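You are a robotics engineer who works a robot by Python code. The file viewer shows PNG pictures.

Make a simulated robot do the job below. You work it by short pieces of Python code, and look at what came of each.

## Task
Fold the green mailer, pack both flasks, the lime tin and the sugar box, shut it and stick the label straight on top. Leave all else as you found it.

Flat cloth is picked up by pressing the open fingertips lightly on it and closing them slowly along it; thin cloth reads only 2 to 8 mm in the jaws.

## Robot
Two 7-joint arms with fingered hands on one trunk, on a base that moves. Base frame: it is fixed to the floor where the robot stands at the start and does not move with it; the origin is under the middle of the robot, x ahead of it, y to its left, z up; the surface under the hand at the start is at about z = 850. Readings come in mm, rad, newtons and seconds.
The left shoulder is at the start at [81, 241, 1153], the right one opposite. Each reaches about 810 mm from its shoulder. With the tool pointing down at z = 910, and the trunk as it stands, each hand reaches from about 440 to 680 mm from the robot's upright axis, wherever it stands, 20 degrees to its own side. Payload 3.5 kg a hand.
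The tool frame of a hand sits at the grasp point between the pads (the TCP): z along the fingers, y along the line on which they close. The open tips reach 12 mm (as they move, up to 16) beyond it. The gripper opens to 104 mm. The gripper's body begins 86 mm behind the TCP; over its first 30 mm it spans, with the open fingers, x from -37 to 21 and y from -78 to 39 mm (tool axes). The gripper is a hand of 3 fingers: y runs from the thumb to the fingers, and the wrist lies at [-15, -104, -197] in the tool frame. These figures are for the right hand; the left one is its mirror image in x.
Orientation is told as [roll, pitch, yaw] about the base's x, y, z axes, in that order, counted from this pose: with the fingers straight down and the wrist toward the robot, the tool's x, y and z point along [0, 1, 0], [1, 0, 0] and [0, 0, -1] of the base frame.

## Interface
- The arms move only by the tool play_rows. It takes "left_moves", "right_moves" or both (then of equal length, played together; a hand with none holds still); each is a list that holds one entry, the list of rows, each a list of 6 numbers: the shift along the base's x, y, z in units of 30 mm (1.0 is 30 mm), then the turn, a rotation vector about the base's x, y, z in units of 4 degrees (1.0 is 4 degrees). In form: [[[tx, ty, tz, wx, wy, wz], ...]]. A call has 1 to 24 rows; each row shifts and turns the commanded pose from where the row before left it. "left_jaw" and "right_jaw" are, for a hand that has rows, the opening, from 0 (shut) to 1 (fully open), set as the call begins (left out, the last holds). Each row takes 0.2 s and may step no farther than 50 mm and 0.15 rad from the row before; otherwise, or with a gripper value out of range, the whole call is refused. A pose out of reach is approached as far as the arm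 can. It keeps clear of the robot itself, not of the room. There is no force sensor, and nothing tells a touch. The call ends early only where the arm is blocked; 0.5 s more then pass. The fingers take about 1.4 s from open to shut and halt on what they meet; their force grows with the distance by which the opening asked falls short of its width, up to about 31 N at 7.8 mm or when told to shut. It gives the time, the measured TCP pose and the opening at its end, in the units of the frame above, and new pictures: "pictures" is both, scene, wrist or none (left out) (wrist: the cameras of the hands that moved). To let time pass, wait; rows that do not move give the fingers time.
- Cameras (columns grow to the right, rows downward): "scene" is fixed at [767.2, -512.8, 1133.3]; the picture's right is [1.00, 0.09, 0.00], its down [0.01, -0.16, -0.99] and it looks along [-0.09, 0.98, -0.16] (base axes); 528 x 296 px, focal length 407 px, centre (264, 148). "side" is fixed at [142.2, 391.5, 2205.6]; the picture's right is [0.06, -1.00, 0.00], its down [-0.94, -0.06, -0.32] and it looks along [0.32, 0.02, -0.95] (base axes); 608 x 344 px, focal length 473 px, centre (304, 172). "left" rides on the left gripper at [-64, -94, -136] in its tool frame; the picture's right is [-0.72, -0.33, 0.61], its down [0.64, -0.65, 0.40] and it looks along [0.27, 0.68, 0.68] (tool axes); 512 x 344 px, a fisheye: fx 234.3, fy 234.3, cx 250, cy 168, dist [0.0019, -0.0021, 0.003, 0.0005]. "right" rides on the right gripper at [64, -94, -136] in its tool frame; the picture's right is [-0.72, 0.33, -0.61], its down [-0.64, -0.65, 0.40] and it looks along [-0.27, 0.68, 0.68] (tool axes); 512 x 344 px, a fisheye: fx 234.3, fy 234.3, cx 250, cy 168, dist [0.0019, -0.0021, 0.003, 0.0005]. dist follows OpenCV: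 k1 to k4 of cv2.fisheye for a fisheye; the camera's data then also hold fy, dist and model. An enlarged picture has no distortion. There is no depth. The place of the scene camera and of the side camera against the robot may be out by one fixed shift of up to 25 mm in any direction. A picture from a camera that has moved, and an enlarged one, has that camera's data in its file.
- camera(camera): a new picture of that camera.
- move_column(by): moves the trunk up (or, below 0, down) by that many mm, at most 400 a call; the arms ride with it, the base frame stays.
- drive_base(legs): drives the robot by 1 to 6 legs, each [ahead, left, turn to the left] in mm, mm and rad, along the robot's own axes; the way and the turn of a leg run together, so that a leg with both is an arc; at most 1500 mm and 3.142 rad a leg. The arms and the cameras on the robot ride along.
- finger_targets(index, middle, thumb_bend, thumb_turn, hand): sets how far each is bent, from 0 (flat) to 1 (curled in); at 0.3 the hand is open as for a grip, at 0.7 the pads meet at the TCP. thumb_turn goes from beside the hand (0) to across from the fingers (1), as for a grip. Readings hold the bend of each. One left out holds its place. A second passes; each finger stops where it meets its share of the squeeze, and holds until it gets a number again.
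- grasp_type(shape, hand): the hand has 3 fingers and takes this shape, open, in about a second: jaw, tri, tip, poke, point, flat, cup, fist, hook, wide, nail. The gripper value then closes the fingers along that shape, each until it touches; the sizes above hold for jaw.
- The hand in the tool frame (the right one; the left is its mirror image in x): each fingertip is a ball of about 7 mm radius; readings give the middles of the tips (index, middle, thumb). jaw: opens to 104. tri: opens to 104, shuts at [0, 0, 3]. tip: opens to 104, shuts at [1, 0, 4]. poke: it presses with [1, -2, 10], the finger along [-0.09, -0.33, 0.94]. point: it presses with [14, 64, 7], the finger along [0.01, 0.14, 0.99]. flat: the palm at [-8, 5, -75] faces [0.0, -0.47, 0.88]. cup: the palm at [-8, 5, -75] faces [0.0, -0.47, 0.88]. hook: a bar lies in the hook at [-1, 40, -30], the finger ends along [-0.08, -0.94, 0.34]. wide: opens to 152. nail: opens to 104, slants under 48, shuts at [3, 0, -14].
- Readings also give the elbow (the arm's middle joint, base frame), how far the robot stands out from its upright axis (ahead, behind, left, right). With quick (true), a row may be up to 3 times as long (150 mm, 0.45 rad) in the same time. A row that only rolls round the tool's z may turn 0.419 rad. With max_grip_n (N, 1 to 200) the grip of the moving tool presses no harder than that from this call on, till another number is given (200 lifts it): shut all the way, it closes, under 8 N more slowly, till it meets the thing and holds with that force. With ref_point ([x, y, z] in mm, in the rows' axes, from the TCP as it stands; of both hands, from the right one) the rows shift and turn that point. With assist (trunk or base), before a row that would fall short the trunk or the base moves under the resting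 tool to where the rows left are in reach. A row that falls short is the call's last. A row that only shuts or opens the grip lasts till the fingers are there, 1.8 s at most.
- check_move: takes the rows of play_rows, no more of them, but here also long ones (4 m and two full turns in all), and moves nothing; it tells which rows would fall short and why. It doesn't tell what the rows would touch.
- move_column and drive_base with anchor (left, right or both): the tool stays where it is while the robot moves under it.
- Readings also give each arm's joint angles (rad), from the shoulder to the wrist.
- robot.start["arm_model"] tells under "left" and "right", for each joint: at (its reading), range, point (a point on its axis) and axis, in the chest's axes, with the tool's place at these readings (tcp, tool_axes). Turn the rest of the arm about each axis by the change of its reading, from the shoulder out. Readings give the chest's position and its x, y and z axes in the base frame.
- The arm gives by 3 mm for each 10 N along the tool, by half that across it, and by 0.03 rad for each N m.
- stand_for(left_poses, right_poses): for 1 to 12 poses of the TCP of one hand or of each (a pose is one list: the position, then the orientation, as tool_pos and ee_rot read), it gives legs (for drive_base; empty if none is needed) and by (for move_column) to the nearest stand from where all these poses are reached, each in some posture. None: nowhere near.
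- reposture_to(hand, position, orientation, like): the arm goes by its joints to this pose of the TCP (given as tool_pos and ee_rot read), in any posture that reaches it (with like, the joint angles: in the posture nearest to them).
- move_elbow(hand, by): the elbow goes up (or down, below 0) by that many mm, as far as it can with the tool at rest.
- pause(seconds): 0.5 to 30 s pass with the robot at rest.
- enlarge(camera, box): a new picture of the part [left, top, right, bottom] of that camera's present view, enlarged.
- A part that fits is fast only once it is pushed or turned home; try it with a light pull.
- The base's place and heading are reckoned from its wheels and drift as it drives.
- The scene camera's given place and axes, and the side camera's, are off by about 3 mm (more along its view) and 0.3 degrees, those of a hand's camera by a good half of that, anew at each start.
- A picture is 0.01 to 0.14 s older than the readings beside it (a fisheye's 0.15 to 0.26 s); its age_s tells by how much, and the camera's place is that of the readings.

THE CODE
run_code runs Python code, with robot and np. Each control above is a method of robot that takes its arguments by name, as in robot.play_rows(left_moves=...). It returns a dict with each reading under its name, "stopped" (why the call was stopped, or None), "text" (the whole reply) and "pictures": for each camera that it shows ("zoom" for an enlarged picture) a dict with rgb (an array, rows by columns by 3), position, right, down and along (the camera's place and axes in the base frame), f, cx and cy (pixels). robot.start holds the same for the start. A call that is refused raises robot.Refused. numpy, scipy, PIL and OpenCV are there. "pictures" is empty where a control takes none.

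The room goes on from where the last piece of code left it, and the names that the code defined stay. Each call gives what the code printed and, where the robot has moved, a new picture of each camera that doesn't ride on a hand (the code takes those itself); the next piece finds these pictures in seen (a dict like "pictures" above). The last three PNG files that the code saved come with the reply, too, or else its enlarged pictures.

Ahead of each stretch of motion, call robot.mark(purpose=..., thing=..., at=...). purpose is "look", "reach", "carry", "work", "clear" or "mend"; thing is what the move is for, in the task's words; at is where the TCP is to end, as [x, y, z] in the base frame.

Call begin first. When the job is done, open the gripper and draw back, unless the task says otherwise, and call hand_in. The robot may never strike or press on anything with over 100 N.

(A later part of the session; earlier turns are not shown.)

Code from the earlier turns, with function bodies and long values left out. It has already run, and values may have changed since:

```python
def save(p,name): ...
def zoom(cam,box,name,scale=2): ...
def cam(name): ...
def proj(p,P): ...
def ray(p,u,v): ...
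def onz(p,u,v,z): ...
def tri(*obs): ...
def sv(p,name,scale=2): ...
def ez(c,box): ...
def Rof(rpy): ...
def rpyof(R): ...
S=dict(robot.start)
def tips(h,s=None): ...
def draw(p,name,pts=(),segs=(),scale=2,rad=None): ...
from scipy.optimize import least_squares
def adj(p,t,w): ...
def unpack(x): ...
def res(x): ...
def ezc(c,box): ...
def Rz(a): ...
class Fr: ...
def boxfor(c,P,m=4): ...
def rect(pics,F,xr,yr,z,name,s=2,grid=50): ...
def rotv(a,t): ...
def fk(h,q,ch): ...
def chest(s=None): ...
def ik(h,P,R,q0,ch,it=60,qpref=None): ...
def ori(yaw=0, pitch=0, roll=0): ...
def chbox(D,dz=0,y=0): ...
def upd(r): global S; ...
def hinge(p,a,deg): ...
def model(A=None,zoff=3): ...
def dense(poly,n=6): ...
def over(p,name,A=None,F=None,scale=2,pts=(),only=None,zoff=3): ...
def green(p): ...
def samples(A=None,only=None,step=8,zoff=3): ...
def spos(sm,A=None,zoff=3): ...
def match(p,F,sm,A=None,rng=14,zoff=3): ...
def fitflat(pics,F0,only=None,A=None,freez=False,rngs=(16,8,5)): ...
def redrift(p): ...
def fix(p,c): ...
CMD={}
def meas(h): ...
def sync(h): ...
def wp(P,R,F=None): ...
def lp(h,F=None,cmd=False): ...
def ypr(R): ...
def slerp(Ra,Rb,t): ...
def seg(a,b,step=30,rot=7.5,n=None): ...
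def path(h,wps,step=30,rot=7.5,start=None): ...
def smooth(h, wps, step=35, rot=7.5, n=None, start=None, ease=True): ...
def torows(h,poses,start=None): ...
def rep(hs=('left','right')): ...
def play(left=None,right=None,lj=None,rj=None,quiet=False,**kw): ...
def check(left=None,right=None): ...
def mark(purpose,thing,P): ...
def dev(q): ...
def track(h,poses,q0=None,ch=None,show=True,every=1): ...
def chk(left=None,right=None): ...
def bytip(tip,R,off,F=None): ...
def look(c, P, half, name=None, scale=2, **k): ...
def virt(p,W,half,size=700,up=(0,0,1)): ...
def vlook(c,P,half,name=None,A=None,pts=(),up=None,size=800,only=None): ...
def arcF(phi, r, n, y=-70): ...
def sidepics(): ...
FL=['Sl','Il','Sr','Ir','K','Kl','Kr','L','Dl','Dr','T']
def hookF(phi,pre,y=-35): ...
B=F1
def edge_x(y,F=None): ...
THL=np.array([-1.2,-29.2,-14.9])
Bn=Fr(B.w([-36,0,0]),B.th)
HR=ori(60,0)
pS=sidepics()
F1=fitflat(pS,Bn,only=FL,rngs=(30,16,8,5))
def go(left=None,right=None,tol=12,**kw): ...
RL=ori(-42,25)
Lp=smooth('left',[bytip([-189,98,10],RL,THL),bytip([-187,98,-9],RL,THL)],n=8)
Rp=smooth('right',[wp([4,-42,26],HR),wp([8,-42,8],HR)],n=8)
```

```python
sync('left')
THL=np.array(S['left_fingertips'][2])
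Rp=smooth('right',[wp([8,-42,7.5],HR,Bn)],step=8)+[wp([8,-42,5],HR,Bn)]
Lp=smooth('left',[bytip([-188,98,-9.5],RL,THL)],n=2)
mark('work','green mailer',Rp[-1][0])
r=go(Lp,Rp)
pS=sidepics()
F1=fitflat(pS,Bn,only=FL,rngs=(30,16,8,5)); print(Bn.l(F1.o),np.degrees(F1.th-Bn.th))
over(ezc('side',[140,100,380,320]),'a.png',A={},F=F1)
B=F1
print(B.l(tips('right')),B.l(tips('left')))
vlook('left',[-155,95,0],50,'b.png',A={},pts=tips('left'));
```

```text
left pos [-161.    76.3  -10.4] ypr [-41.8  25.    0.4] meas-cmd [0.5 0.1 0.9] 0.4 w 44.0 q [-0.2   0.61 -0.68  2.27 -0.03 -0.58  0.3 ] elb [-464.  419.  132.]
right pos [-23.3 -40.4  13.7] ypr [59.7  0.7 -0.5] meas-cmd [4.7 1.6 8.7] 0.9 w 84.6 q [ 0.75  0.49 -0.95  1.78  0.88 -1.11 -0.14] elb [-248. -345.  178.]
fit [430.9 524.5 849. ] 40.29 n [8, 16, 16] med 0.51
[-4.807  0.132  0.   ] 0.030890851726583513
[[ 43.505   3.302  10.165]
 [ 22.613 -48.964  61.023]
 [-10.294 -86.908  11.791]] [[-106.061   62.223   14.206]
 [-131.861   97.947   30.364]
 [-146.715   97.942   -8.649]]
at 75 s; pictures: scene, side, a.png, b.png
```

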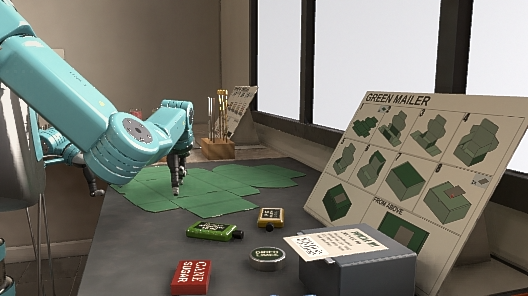

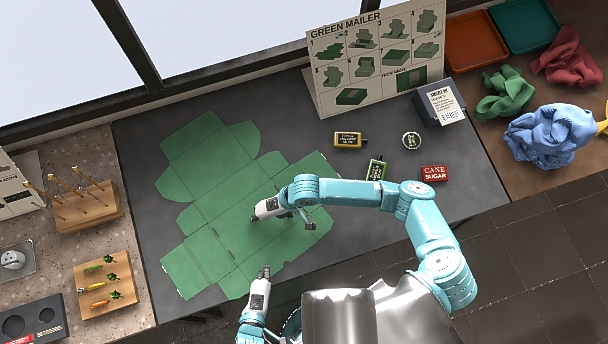

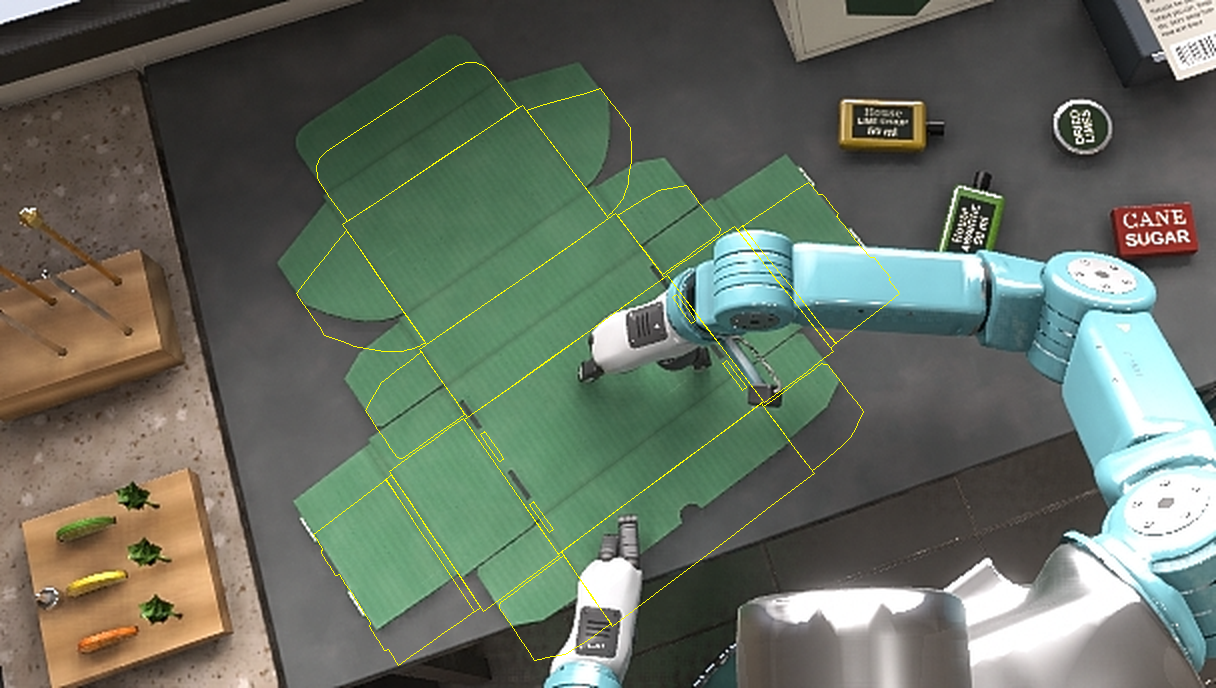

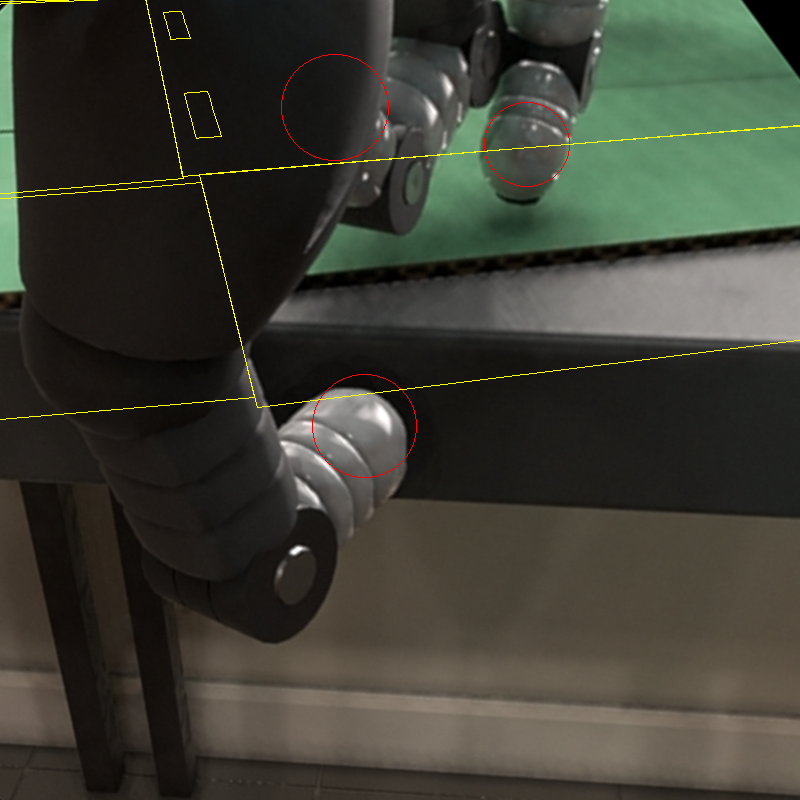

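```python
Bold=Fr(Bn.w([36,0,0]),Bn.th)
F1=fitflat(pS,Bold,only=FL,rngs=(30,16,8,5)); print(Bold.l(F1.o),np.degrees(F1.th-Bold.th))
B=F1
print(B.l(tips('right')),B.l(tips('left')),[round(edge_x(y)) for y in(0,98,113,270)])
IX=np.array([0.3,58.6,2.0])
for yaw in(30,40,50):
    R=ori(yaw,-5)
    Rp=smooth('right',[wp([-18,-30,40],ori(58,-1)),bytip([86,215,35],R,IX),bytip([86,215,7.5],R,IX),bytip([40,215,7.5],R,IX)])
    print(yaw,chk(right=Rp))
```

```text
fit [459.2 548.  849. ] 40.34 n [82, 42, 49] med 0.27
[-4.057 -0.152  0.   ] 0.08157008020347563
[[  6.759   3.6    10.165]
 [-14.179 -48.647  61.023]
 [-47.12  -86.562  11.791]] [[-142.755   62.653   14.206]
 [-168.523   98.4     30.364]
 [-183.378   98.409   -8.649]] [-198, -166, -162, -111]
30 every row is in reach
40 every row is in reach
50 every row is in reach
at 77 s; pictures: scene, side
```

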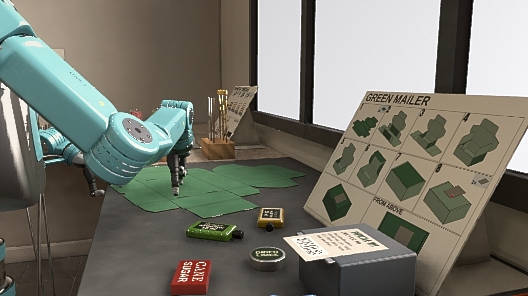

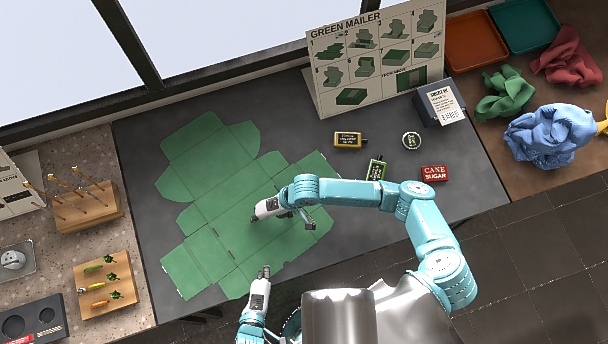

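```python
R=ori(25,-5)
Rp=smooth('right',[wp([-20,-44,32],ori(58,-1)),bytip([161,-180,30],R,IX),bytip([159,-179,7.5],R,IX)],step=32)
mark('mend','green mailer',Rp[-1][0])
r=go(right=Rp,rj=1)
print(B.l(tips('right')))
t0=np.array([159,-179,7.5]);d=np.array([-0.953,0.302,0])
Rp=smooth('right',[bytip(t0+d*53,R,IX)],step=10)
mark('work','green mailer',Rp[-1][0])
r=go(right=Rp)
print(B.l(tips('right')))
pS=sidepics()
Fg=Fr(B.w([-26,25,0]),B.th-np.radians(5))
F1=fitflat(pS,Fg,only=FL,rngs=(40,30,16,8,5)); print(B.l(F1.o),np.degrees(F1.th-B.th))
over(ezc('side',[140,100,380,320]),'a.png',A={},F=F1)
```

```text
right pos [ 108.  -203.4   14.8] ypr [25.3 -5.1  0.1] meas-cmd [1.7 0.5 0.2] 0.3 w 100.4 q [ 0.89  0.53 -0.78  1.34  0.84 -1.12  0.03] elb [-223. -358.  211.]
[[ 158.405 -180.192    7.341]
 [ 112.054 -211.634   62.268]
 [  54.193 -228.717   18.603]]
right pos [  57.4 -186.5   14.5] ypr [25.1 -5.   0.1] meas-cmd [ 1.5  1.4 -0.1] 0.2 w 95.8 q [ 0.78  0.62 -0.8   1.62  0.78 -1.17  0.21] elb [-251. -381.  196.]
[[ 108.506 -162.345    7.   ]
 [  61.306 -194.726   61.968]
 [   3.45  -211.674   18.244]]
fit [424.4 551.9 849. ] 34.51 n [79, 55, 53] med 0.34
[-23.977  25.455   0.   ] -5.826382980475165
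at 83 s; pictures: scene, side, a.png
```

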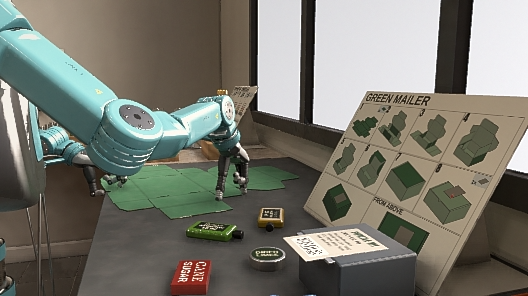

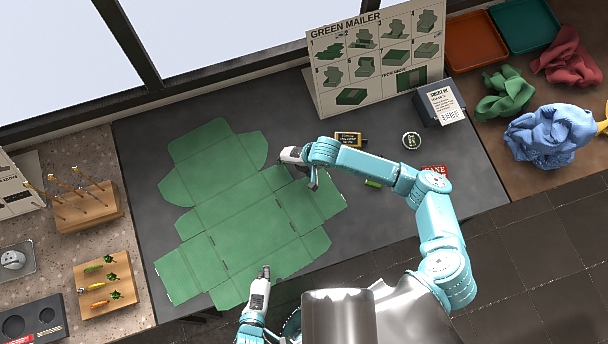

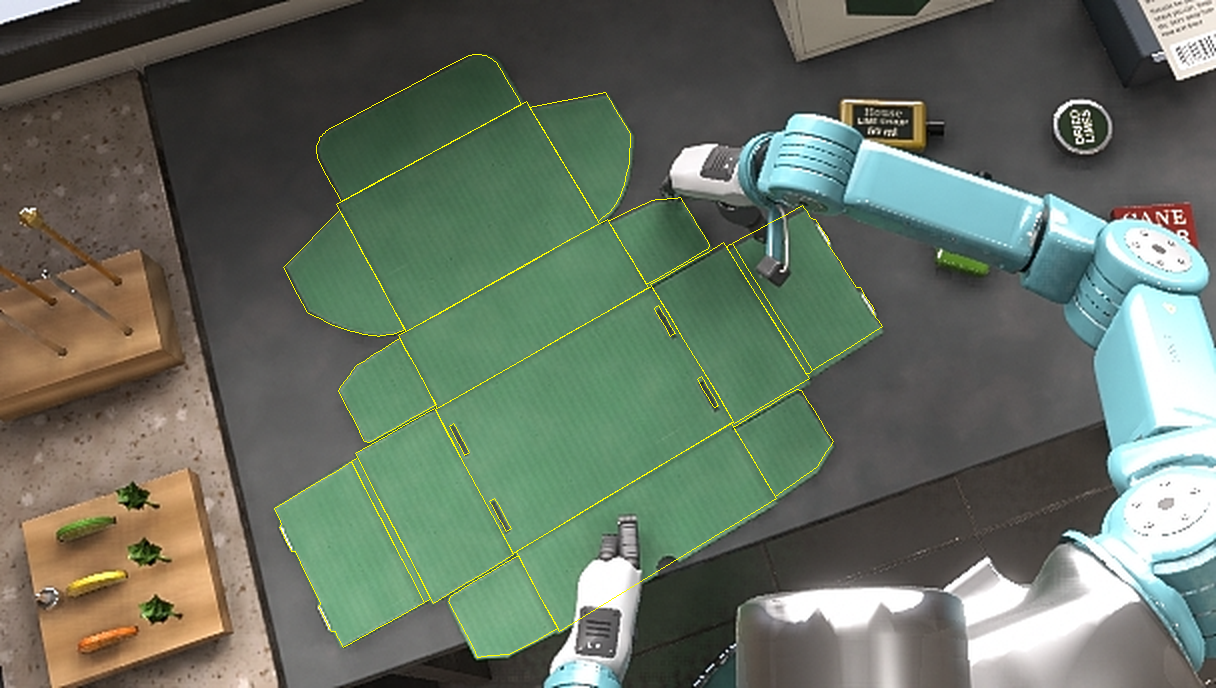

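```python
B=F1
print(B.l(tips('left')),[round(edge_x(y)) for y in(0,60,98,113,270)],'robot',B.l([*S['robot x, y, heading'][:2],849]),ypr(lp('left')[1]))
RL=ori(-35,25)
HR=ori(62,0)
Lp=smooth('left',[bytip([-152,96,-9.5],RL,THL)],n=6)
Rp=smooth('right',[wp(lp('right')[0]+[3,0,20],ori(33,-4)),wp([10,-45,32],HR),wp([10,-42,6],HR)],step=30)
mark('reach','green mailer front wall',Lp[-1][0])
r=go(Lp,Rp)
print(B.l(tips('right')),B.l(tips('left')))
vlook('left',[-155,95,0],50,'a.png',A={},pts=tips('left'))
look('scene',[-150,95,10],80,'b.png',pts=tips('left'));
```

```text
[[-121.591   24.93    14.126]
 [-150.826   57.813   30.464]
 [-165.708   56.429   -8.513]] [-161, -149, -140, -137, -104] robot [-447.248  -48.92     0.   ] [-36.07   24.81    0.468]
left pos [-123.8   78.   -10.5] ypr [-35.1  24.9   0.3] meas-cmd [-0.8  0.3  0.8] 0.3 w 44.0 q [-0.19  0.72 -0.61  2.26  0.06 -0.51  0.35] elb [-466.  381.  151.]
right pos [ 10.1 -41.7  10.6] ypr [62.3  0.2 -0.3] meas-cmd [0.1 0.3 4.6] 0.4 w 97.9 q [ 0.77  0.42 -0.98  1.75  0.8  -1.13 -0.03] elb [-179. -370.  172.]
[[ 36.021   9.004   8.067]
 [ 16.012 -49.564  57.932]
 [-18.432 -96.028   9.916]] [[-108.136   65.72    14.069]
 [-137.928   98.159   30.288]
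 [-152.802   96.356   -8.676]]
at 86 s; pictures: scene, side, a.png, b.png
```

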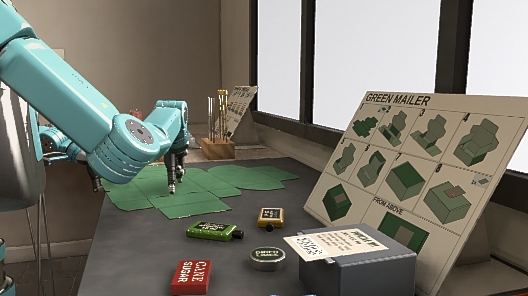

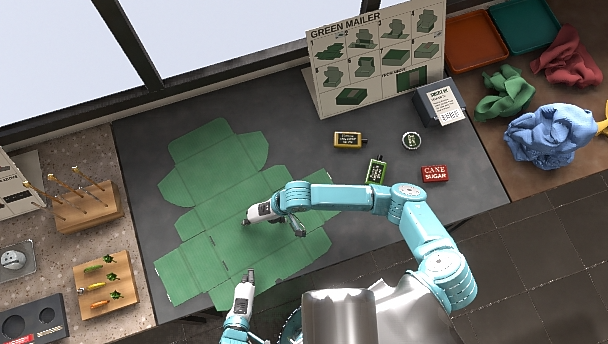

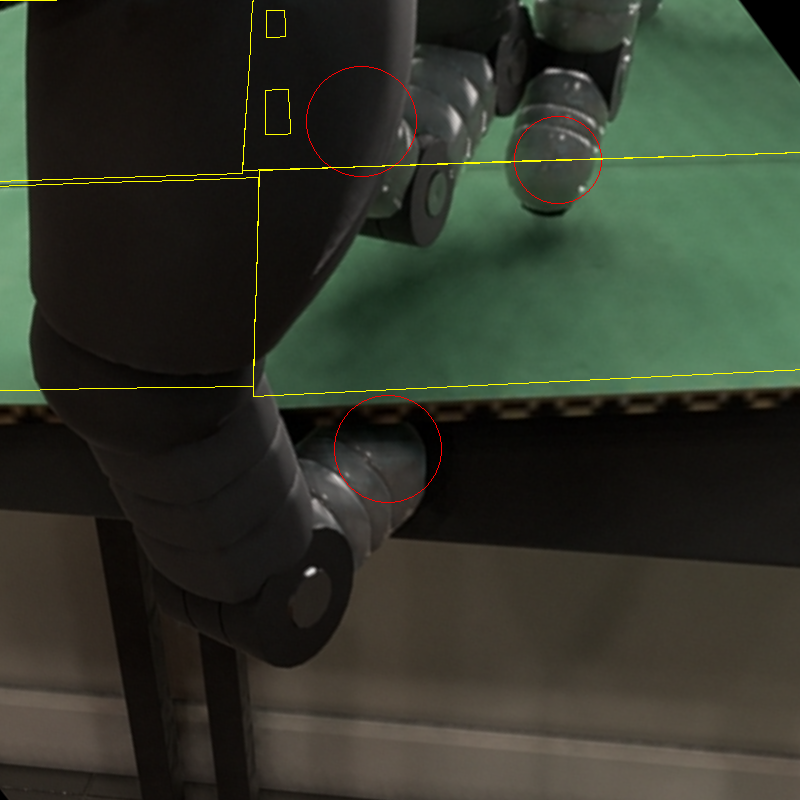

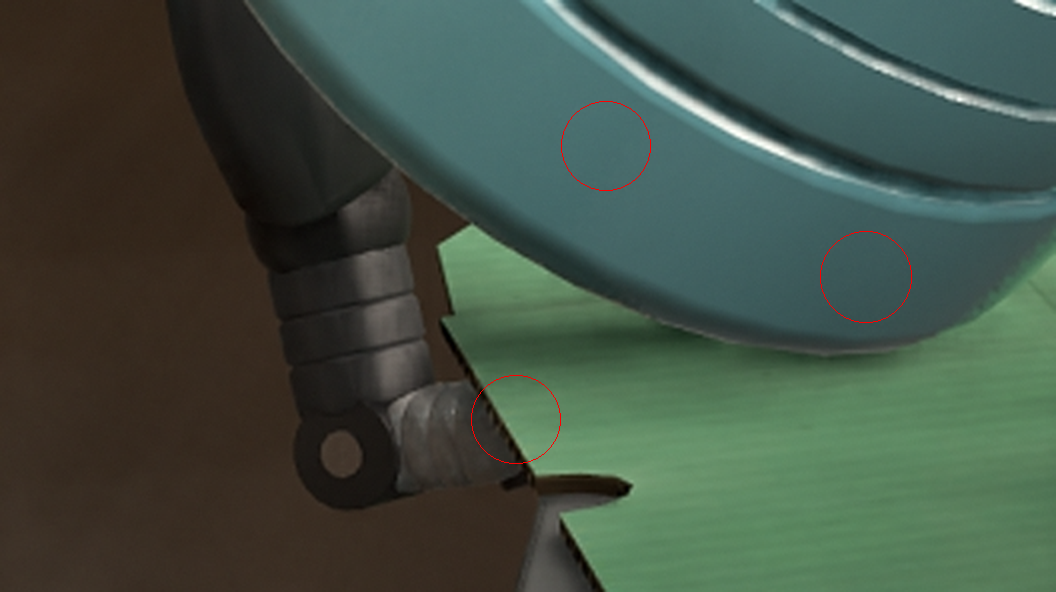

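```python
Lp=[]
for phi,r_,y,yaw,pit in[(3,76,96,-35,25),(9,75,96,-35,24),(17,74,95,-34,23),(26,73,94,-33,22),(36,71,92,-32,21),(47,70,90,-30,20),(58,69,88,-28,19),(69,68,86,-26,18),(80,68,84,-24,17),(91,68,82,-22,16),(101,68,80,-21,15),(110,68,80,-20,15)]:
    Lp.append(bytip(arcF(phi,r_,-9.5,y),ori(yaw,pit),THL))
mark('work','green mailer front wall',Lp[-1][0])
r=go(Lp)
rep(['right'])
zz=ezc('scene',[90,130,260,230]); over(zz,'a.png',A={'F':110})
over(ezc('side',[140,180,380,320]),'b.png',A={'F':110})
sv(cam('right'),'c.png')
```

```text
left pos [-30.1  71.   60.8] ypr [-20.2  15.3   0.3] meas-cmd [ 0.1  0.9 -0.1] 0.5 w 44.4 q [ 0.23  0.42 -0.61  2.28  0.11 -1.25  0.41] elb [-357.  309.  108.]
right pos [ 12.1 -39.9  12.3] ypr [62.2 -0.1 -0.4] meas-cmd [2.1 2.1 6.3] 0.5 w 91.6 q [ 0.77  0.42 -0.98  1.74  0.8  -1.13 -0.03] elb [-173. -370.  172.]
at 90 s; pictures: scene, side, a.png, b.png, c.png
```

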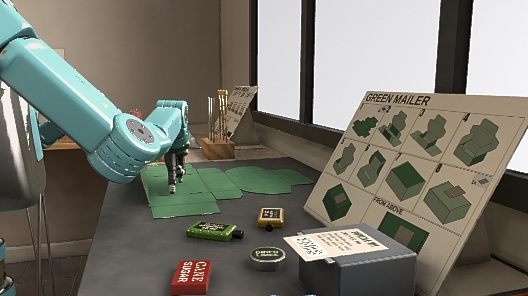

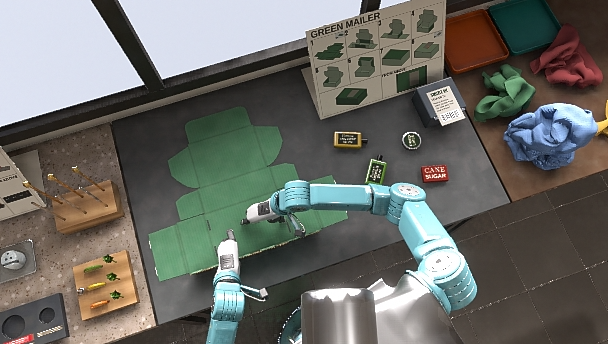

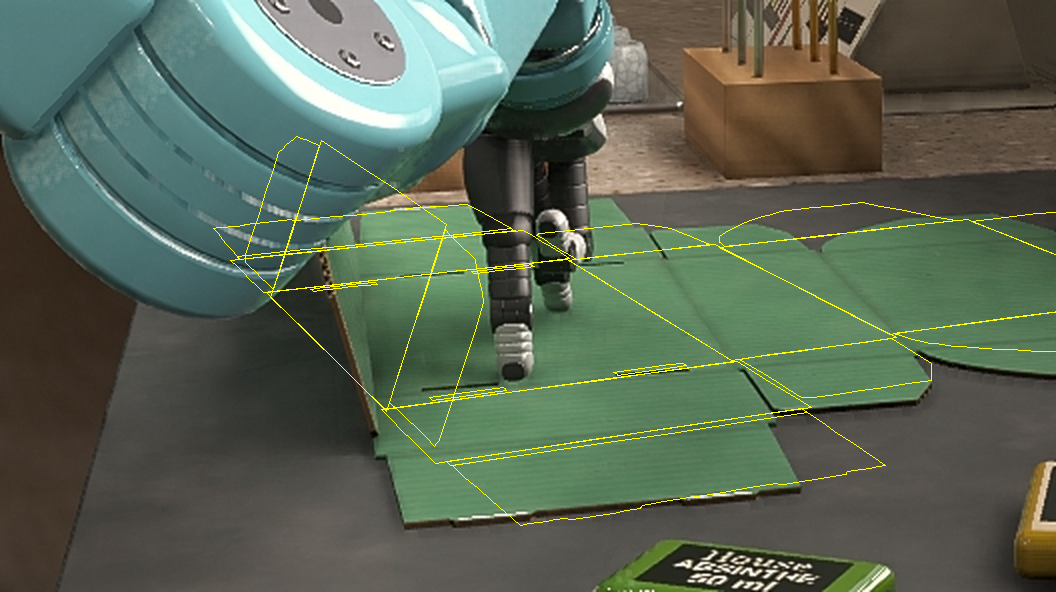

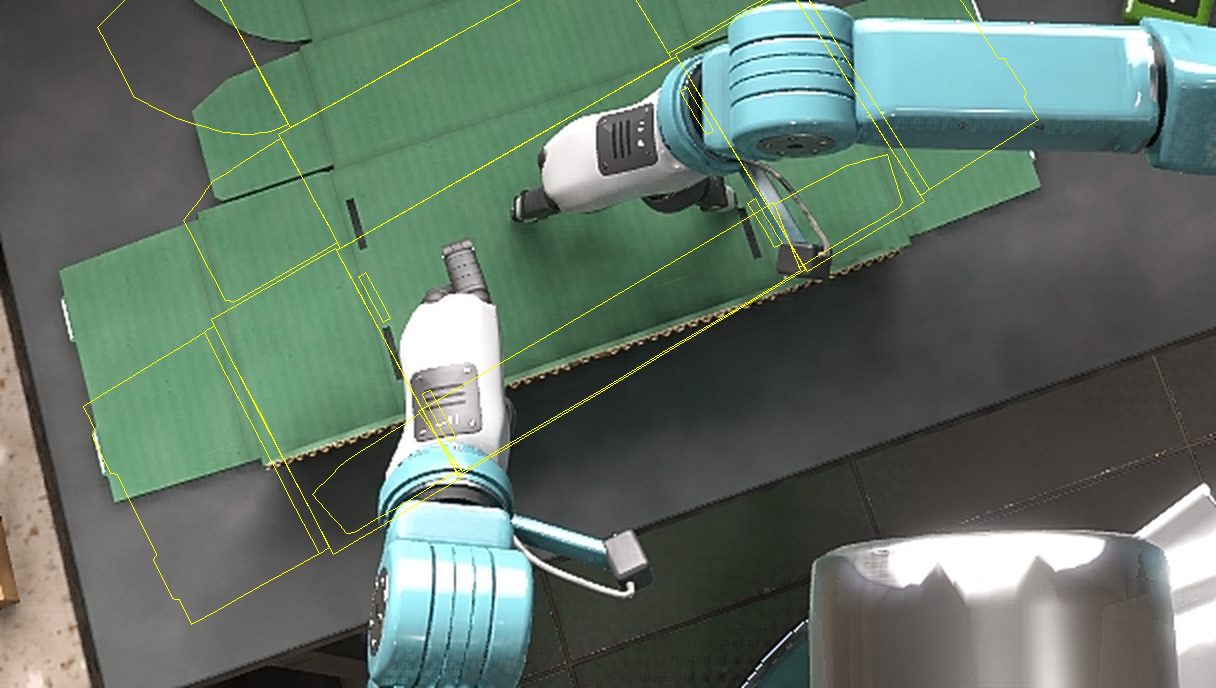

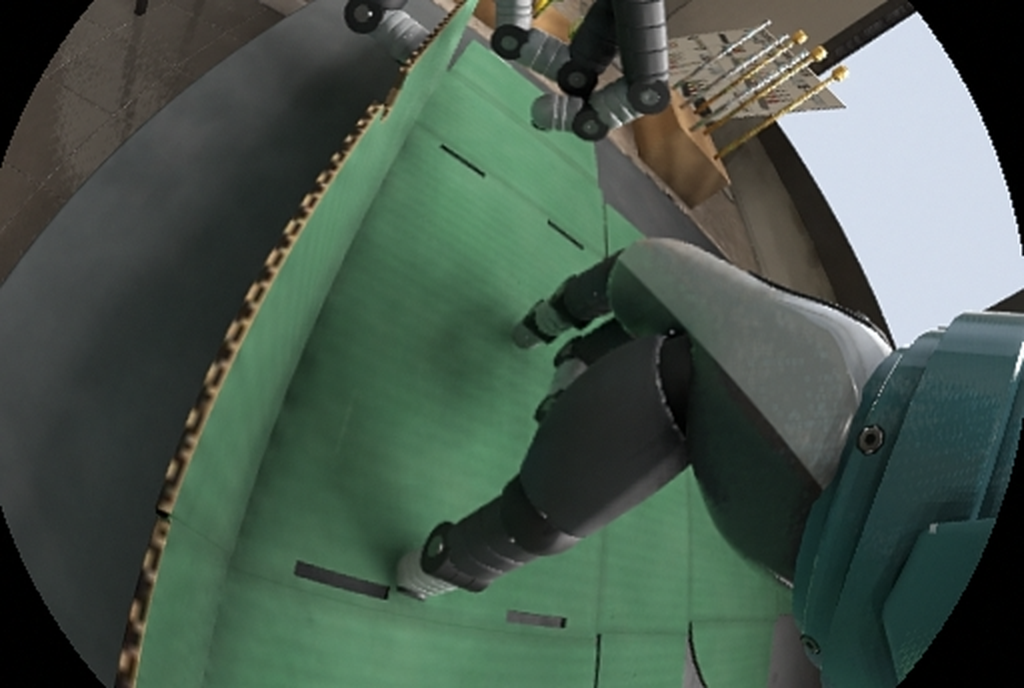

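```python
pS=sidepics()
piv=B.w([-18,-96,0]);a=np.radians(-14)
Fg=Fr(piv+Rz(a)@(B.o-piv),B.th+a)
F1=fitflat(pS,Fg,only=FL,rngs=(40,30,16,8,5)); print(B.l(F1.o),np.degrees(F1.th-B.th))
B=F1
print(B.l(tips('left')),B.l(tips('right')),'robot',B.l([*S['robot x, y, heading'][:2],849]),[round(edge_x(y)) for y in(-270,0,270)])
rep()
zz=ezc('scene',[110,150,230,225]); over(zz,'a.png',A={'F':80})
over(ezc('side',[140,100,380,320]),'b.png',A={'F':80})
over(cam('right'),'c.png',A={'F':80})
```

```text
fit [443.5 563.8 849. ] 22.19 n [89, 52, 52] med 0.41
[22.469 -0.968  0.   ] -12.318103583832826
[[ -43.365   54.799   81.695]
 [ -81.431   69.491  104.892]
 [-100.117   61.979   68.326]] [[ 12.676  16.559   9.974]
 [  5.563 -46.428  59.671]
 [-16.655 -97.241  10.024]] robot [-448.711 -147.15     0.   ] [-179, -180, -181]
left pos [-66.7  59.   60.8] ypr [-7.8 15.3  0.3] meas-cmd [-0.1  0.9 -0.1] 0.5 w 44.4 q [ 0.23  0.42 -0.61  2.28  0.11 -1.25  0.41] elb [-437.  222.  108.]
right pos [ -1.8 -40.2  12.3] ypr [74.5 -0.1 -0.4] meas-cmd [1.6 2.5 6.3] 0.5 w 91.6 q [ 0.77  0.42 -0.98  1.74  0.8  -1.13 -0.03] elb [-112. -402.  172.]
at 94 s; pictures: a.png, b.png, c.png
```

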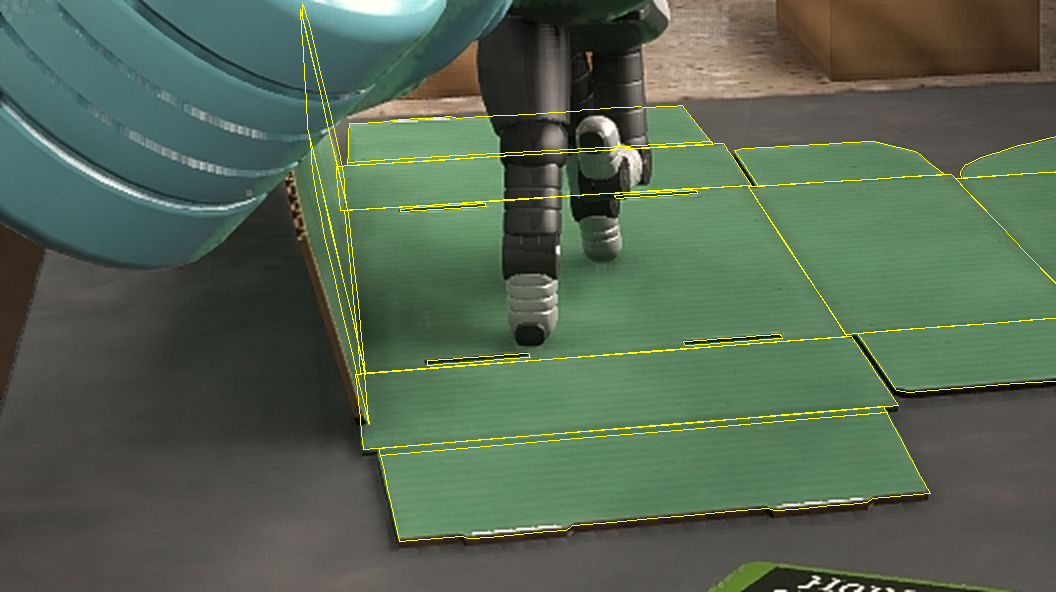

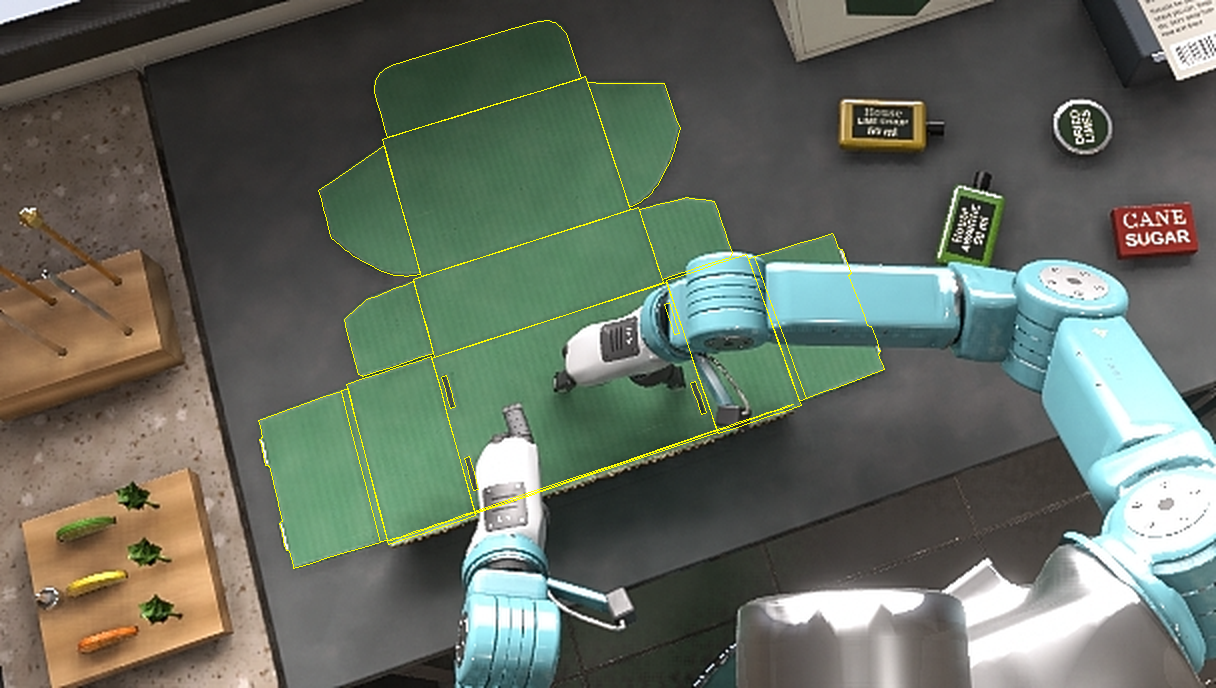

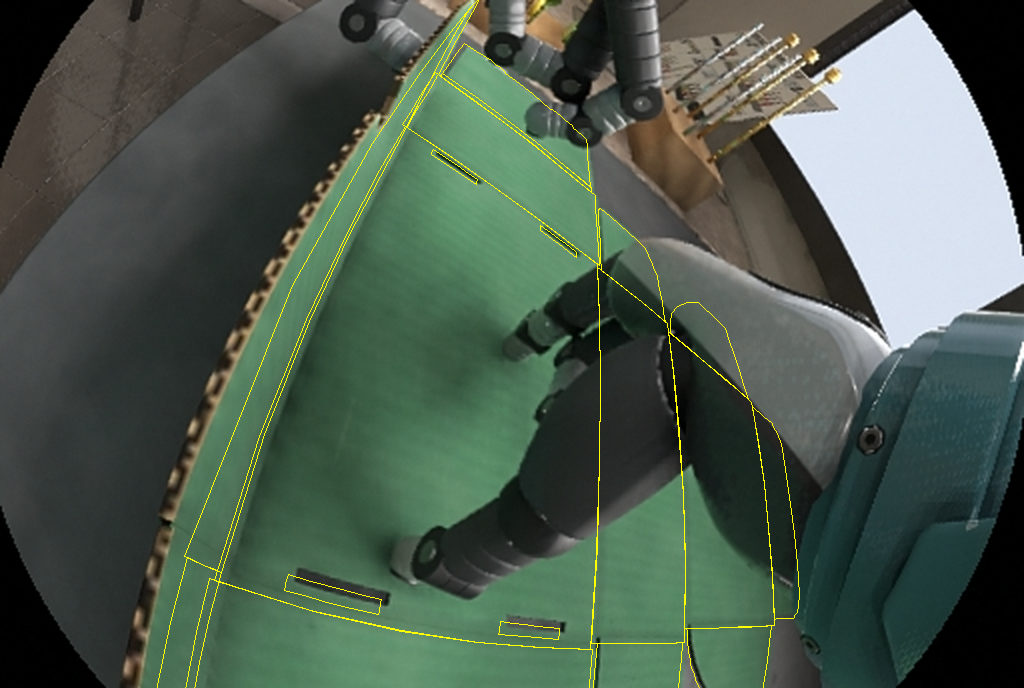

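```python
Rl=lp('left',cmd=True)[1]
Lp=[bytip(arcF(p,68,-9.5,61),Rl,THL) for p in(70,62,54,46,40)]
Pr,Rr=lp('right',cmd=True)
HR=ori(72,0)
Rp=[CMD['right']]*3+seg(CMD['right'],wp([5,-48,26],HR),n=3)
mark('mend','green mailer front wall',Lp[-1][0])
r=go(Lp,Rp)
r=upd(robot.grasp_type(shape='jaw',hand='right'))
r=go(right=smooth('right',[wp([8,-50,6],HR)],n=4))
print(S['right_fingertips'],B.l(tips('right')),B.l(tips('left')))
F1=fitflat(sidepics(),B,only=FL,rngs=(16,8,5)); print(B.l(F1.o),np.degrees(F1.th-B.th)); B=F1
zz=ezc('scene',[100,150,220,225]); over(zz,'a.png',A={'F':50})
over(cam('right'),'b.png',A={'F':50})
```

```text
left pos [-101.8   60.2   30.2] ypr [-7.7 15.1  0.4] meas-cmd [-0.5  2.1 -0. ] 0.4 w 44.1 q [ 0.07  0.48 -0.62  2.32  0.03 -1.13  0.43] elb [-482.  223.  112.]
right pos [  6.5 -47.1  25.4] ypr [72.1 -0.1 -0.2] meas-cmd [ 1.5  0.9 -0.6] 0.3 w 97.5 q [ 0.78  0.44 -0.96  1.78  0.8  -1.17  0.02] elb [-110. -409.  173.]
right pos [  9.7 -47.2  13.6] ypr [72.2  1.5 -0.3] meas-cmd [1.7 2.8 7.6] 1.5 w 101.6 q [ 0.76  0.44 -0.96  1.75  0.79 -1.1  -0.02] elb [-120. -412.  173.]
[[5.6, 54.6, 3.5], [-10.3, 58.6, 3.8], [-0.3, -59.7, 1.6]] [[  21.128    6.56    11.487]
 [  37.492    5.504   11.387]
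 [  -8.26  -104.066   10.45 ]] [[ -78.114   54.668   50.499]
 [-116.124   69.239   73.863]
 [-134.932   61.74    37.358]]
fit [444.  563.6 849. ] 22.18 n [90, 46, 39] med 0.37
[ 0.429 -0.422  0.   ] -0.013173347586105465
at 98 s; pictures: scene, side, a.png, b.png
```

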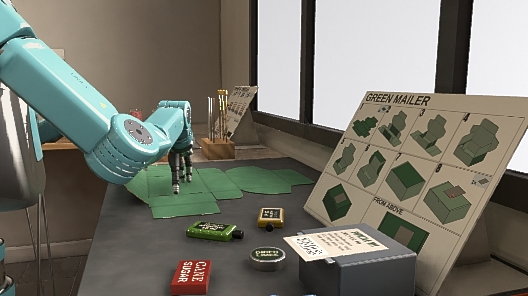

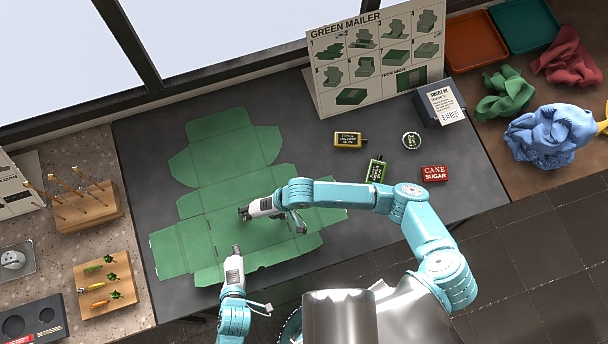

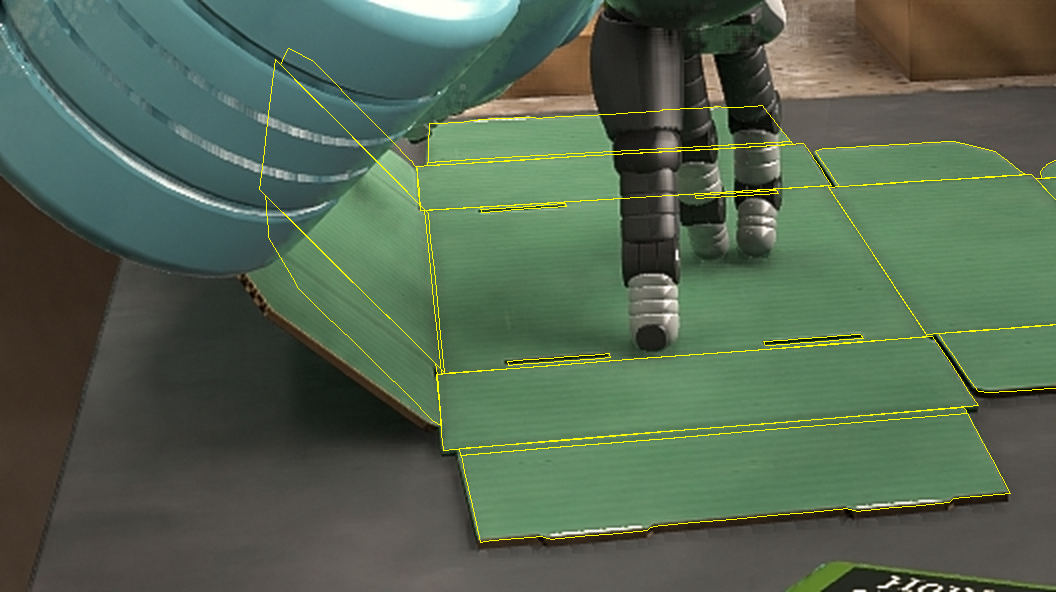

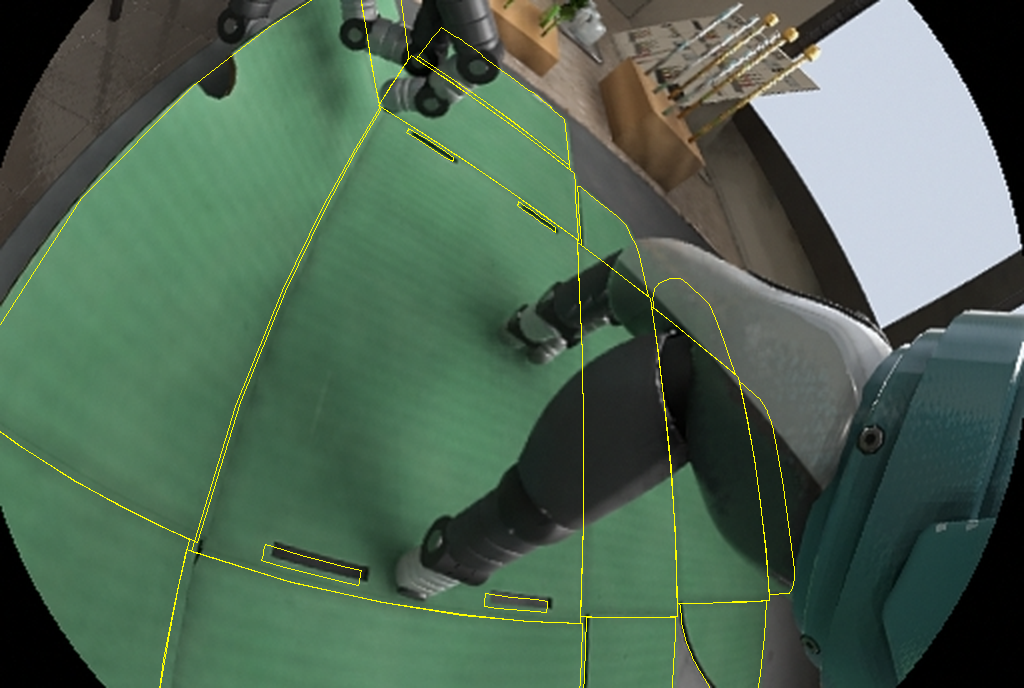

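```python
def fitang(obs,A0,keys,F=None):
    # obs: (picture, panel, vertex index, u, v (pixels of the picture))
    F=F or B
    def f(x):
        A=dict(A0);A.update(zip(keys,x));M=model(A)
        return np.concatenate([proj(p,F.w(M[n][i]))[0]-[u,v] for p,n,i,u,v in obs])
    s=least_squares(f,[A0.get(k,0) for k in keys]);print(dict(zip(keys,s.x.round(1))),s.fun.round(1));return dict(zip(keys,s.x))
fitang([(zz,'Fr',3,268/2,307/2)],{'F':45},['F'])
tt=B.l(tips('left'))
vlook('left',tt[2]+[5,0,8],35,'a.png',A={'F':39},pts=tips('left'))
over(ezc('side',[190,220,340,305]),'b.png',A={'F':39})
```

```text
{'F': np.float64(41.3)} [2.8 2.5]
at 98 s; pictures: a.png, b.png
```

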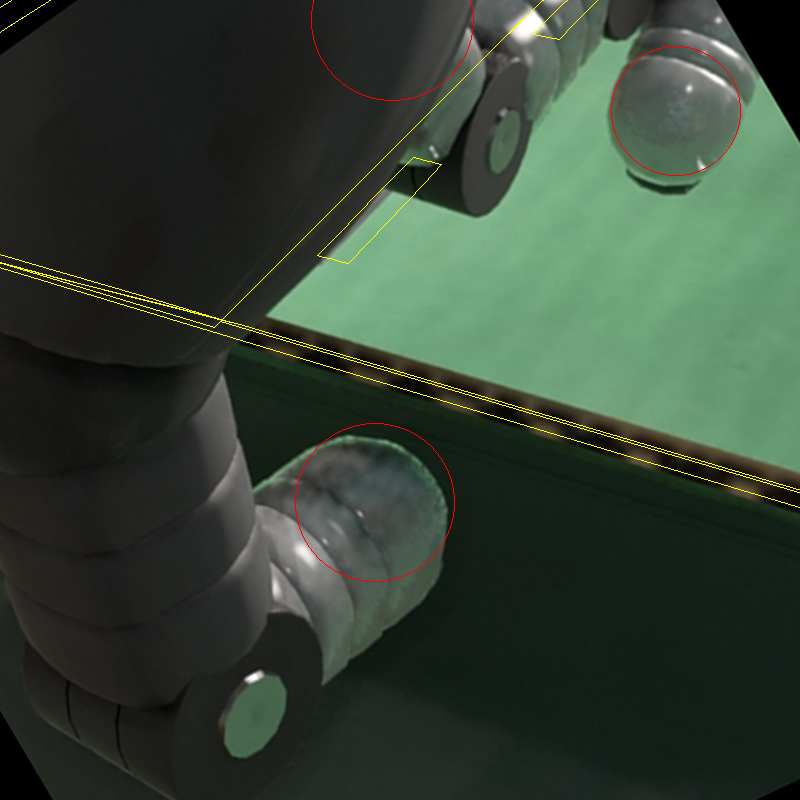

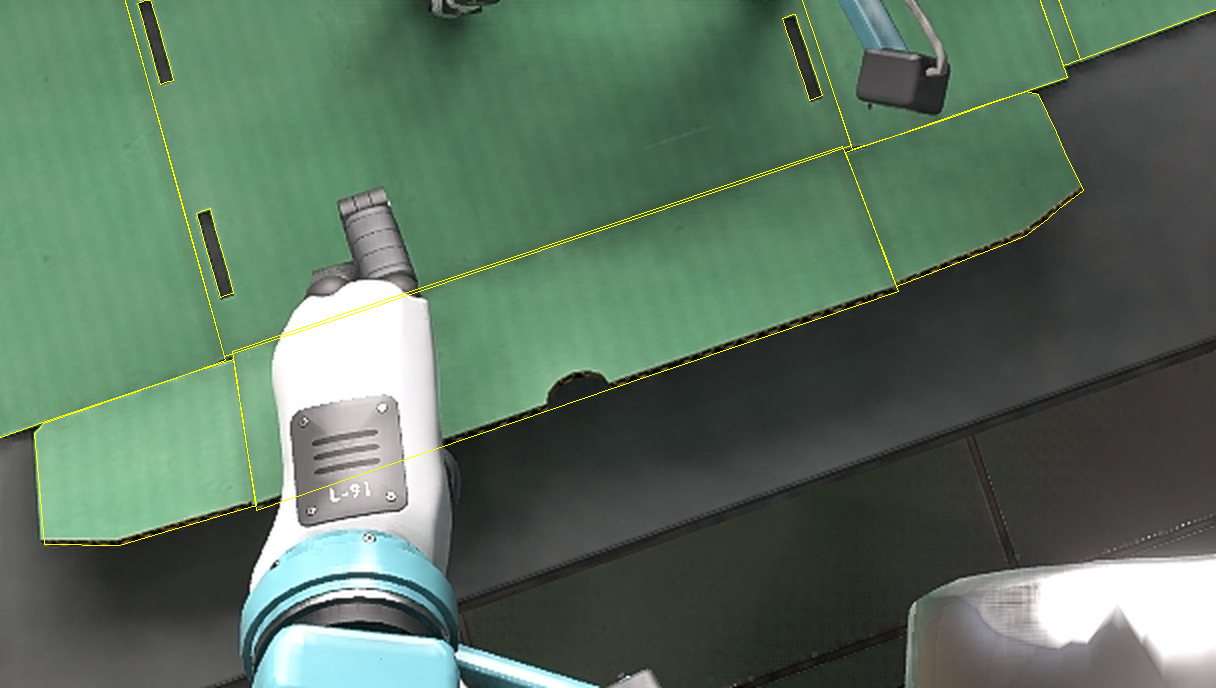

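```python
Rl=ori(-8,15)
Lp=[bytip(arcF(p,68,-9.5,58),Rl,THL) for p in(50,62,74,86,97,107,116,123,128,131,131,131)]
mark('work','green mailer front wall',Lp[-1][0])
r=go(Lp)
print(B.l(tips('left'))); rep(['right'])
F1=fitflat(sidepics(),B,only=FL,rngs=(16,8,5)); print(B.l(F1.o),np.degrees(F1.th-B.th))
zz=ezc('scene',[100,150,220,225]); over(zz,'a.png',A={'F':128},F=F1)
over(ezc('side',[170,180,350,290]),'b.png',A={'F':128},F=F1)
```

```text
left pos [-4.7 55.8 52.6] ypr [-7.6 15.1  0.4] meas-cmd [1.  0.9 1.3] 0.5 w 44.1 q [ 0.38  0.32 -0.63  2.04  0.14 -1.19  0.36] elb [-389.  206.  112.]
[[ 18.732  51.613  73.399]
 [-19.295  66.137  96.763]
 [-36.782  59.047  59.872]]
right pos [ 11.  -46.2  13.3] ypr [71.9  1.4 -0.5] meas-cmd [3.5 3.4 7.3] 1.5 w 94.3 q [ 0.76  0.44 -0.96  1.74  0.78 -1.1  -0.01] elb [-117. -408.  172.]
fit [446.5 566.1 849. ] 21.01 n [88, 56, 56] med 0.37
[3.194 1.354 0.   ] -1.1729017412321379
at 102 s; pictures: scene, side, a.png, b.png
```

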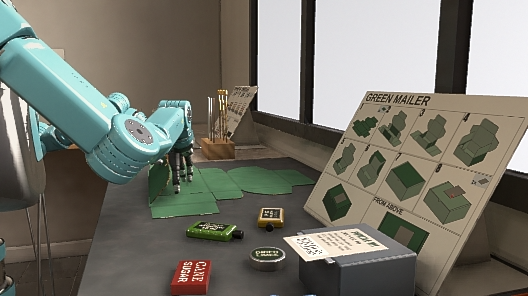

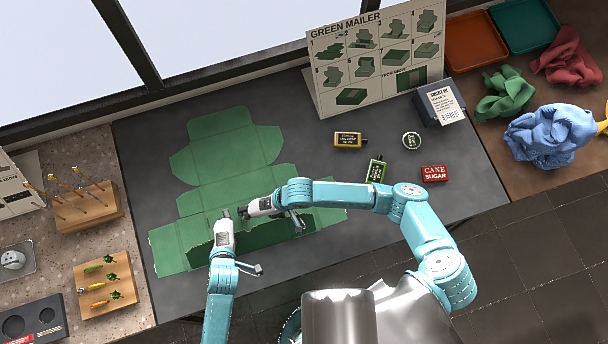

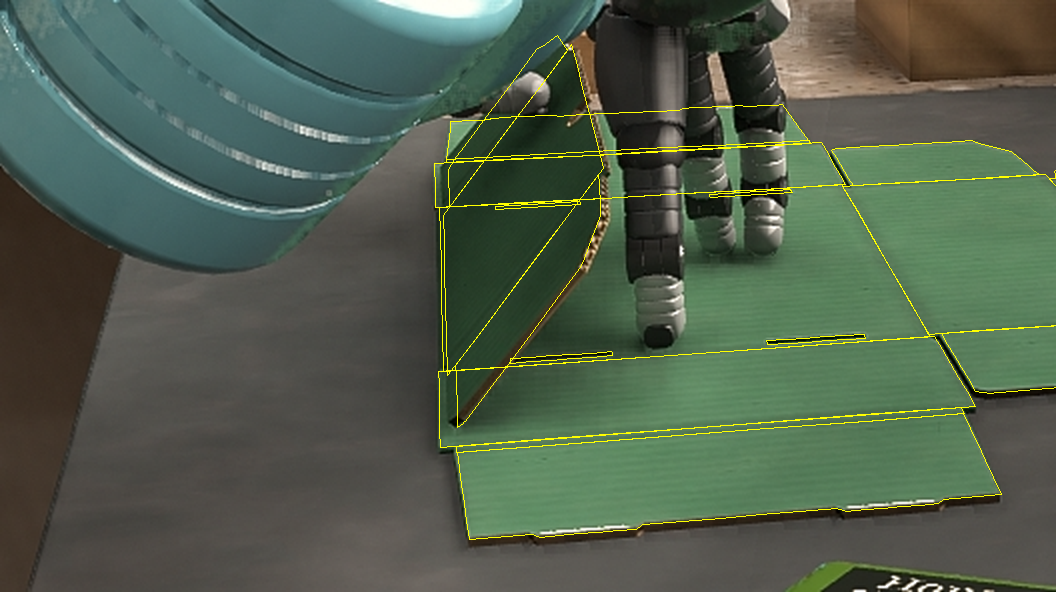

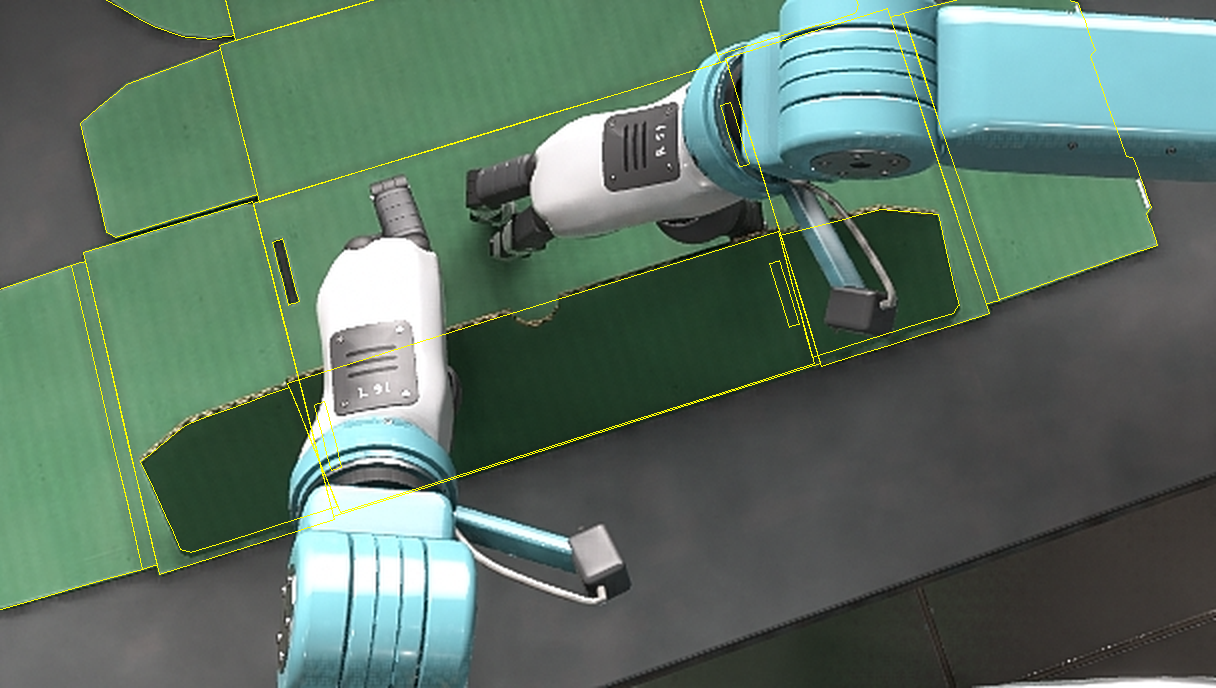

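```python
B=F1
Lp=[bytip(arcF(p,68,-9.5,56),Rl,THL) for p in(120,108,96,86,80)]
mark('clear','green mailer front wall',Lp[-1][0])
r=go(Lp)
F1=fitflat(sidepics(),B,only=FL,rngs=(16,8,5)); print(B.l(F1.o),np.degrees(F1.th-B.th)); B=F1
zz=ezc('scene',[110,150,200,215]); over(zz,'a.png',A={'F':90})
sv(zz,'b.png'); rep(['right']); print(B.l(tips('left')))
```

```text
left pos [-65.1  53.9  59.7] ypr [-8.2 15.1  0.4] meas-cmd [-0.7  1.   0.6] 0.5 w 44.1 q [ 0.25  0.42 -0.61  2.25  0.14 -1.23  0.38] elb [-438.  214.  111.]
fit [446.9 566.1 849. ] 21.02 n [88, 53, 55] med 0.36
[ 0.374 -0.087  0.   ] 0.01625914069244977
right pos [  8.5 -47.3  13.6] ypr [73.4  1.4 -0.5] meas-cmd [3.5 3.4 7.6] 1.5 w 92.2 q [ 0.76  0.44 -0.96  1.74  0.79 -1.1  -0.02] elb [-112. -414.  174.]
[[-42.021  49.615  80.498]
 [-79.912  64.48  103.871]
 [-98.725  57.377  66.121]]
at 105 s; pictures: scene, side, a.png, b.png
```

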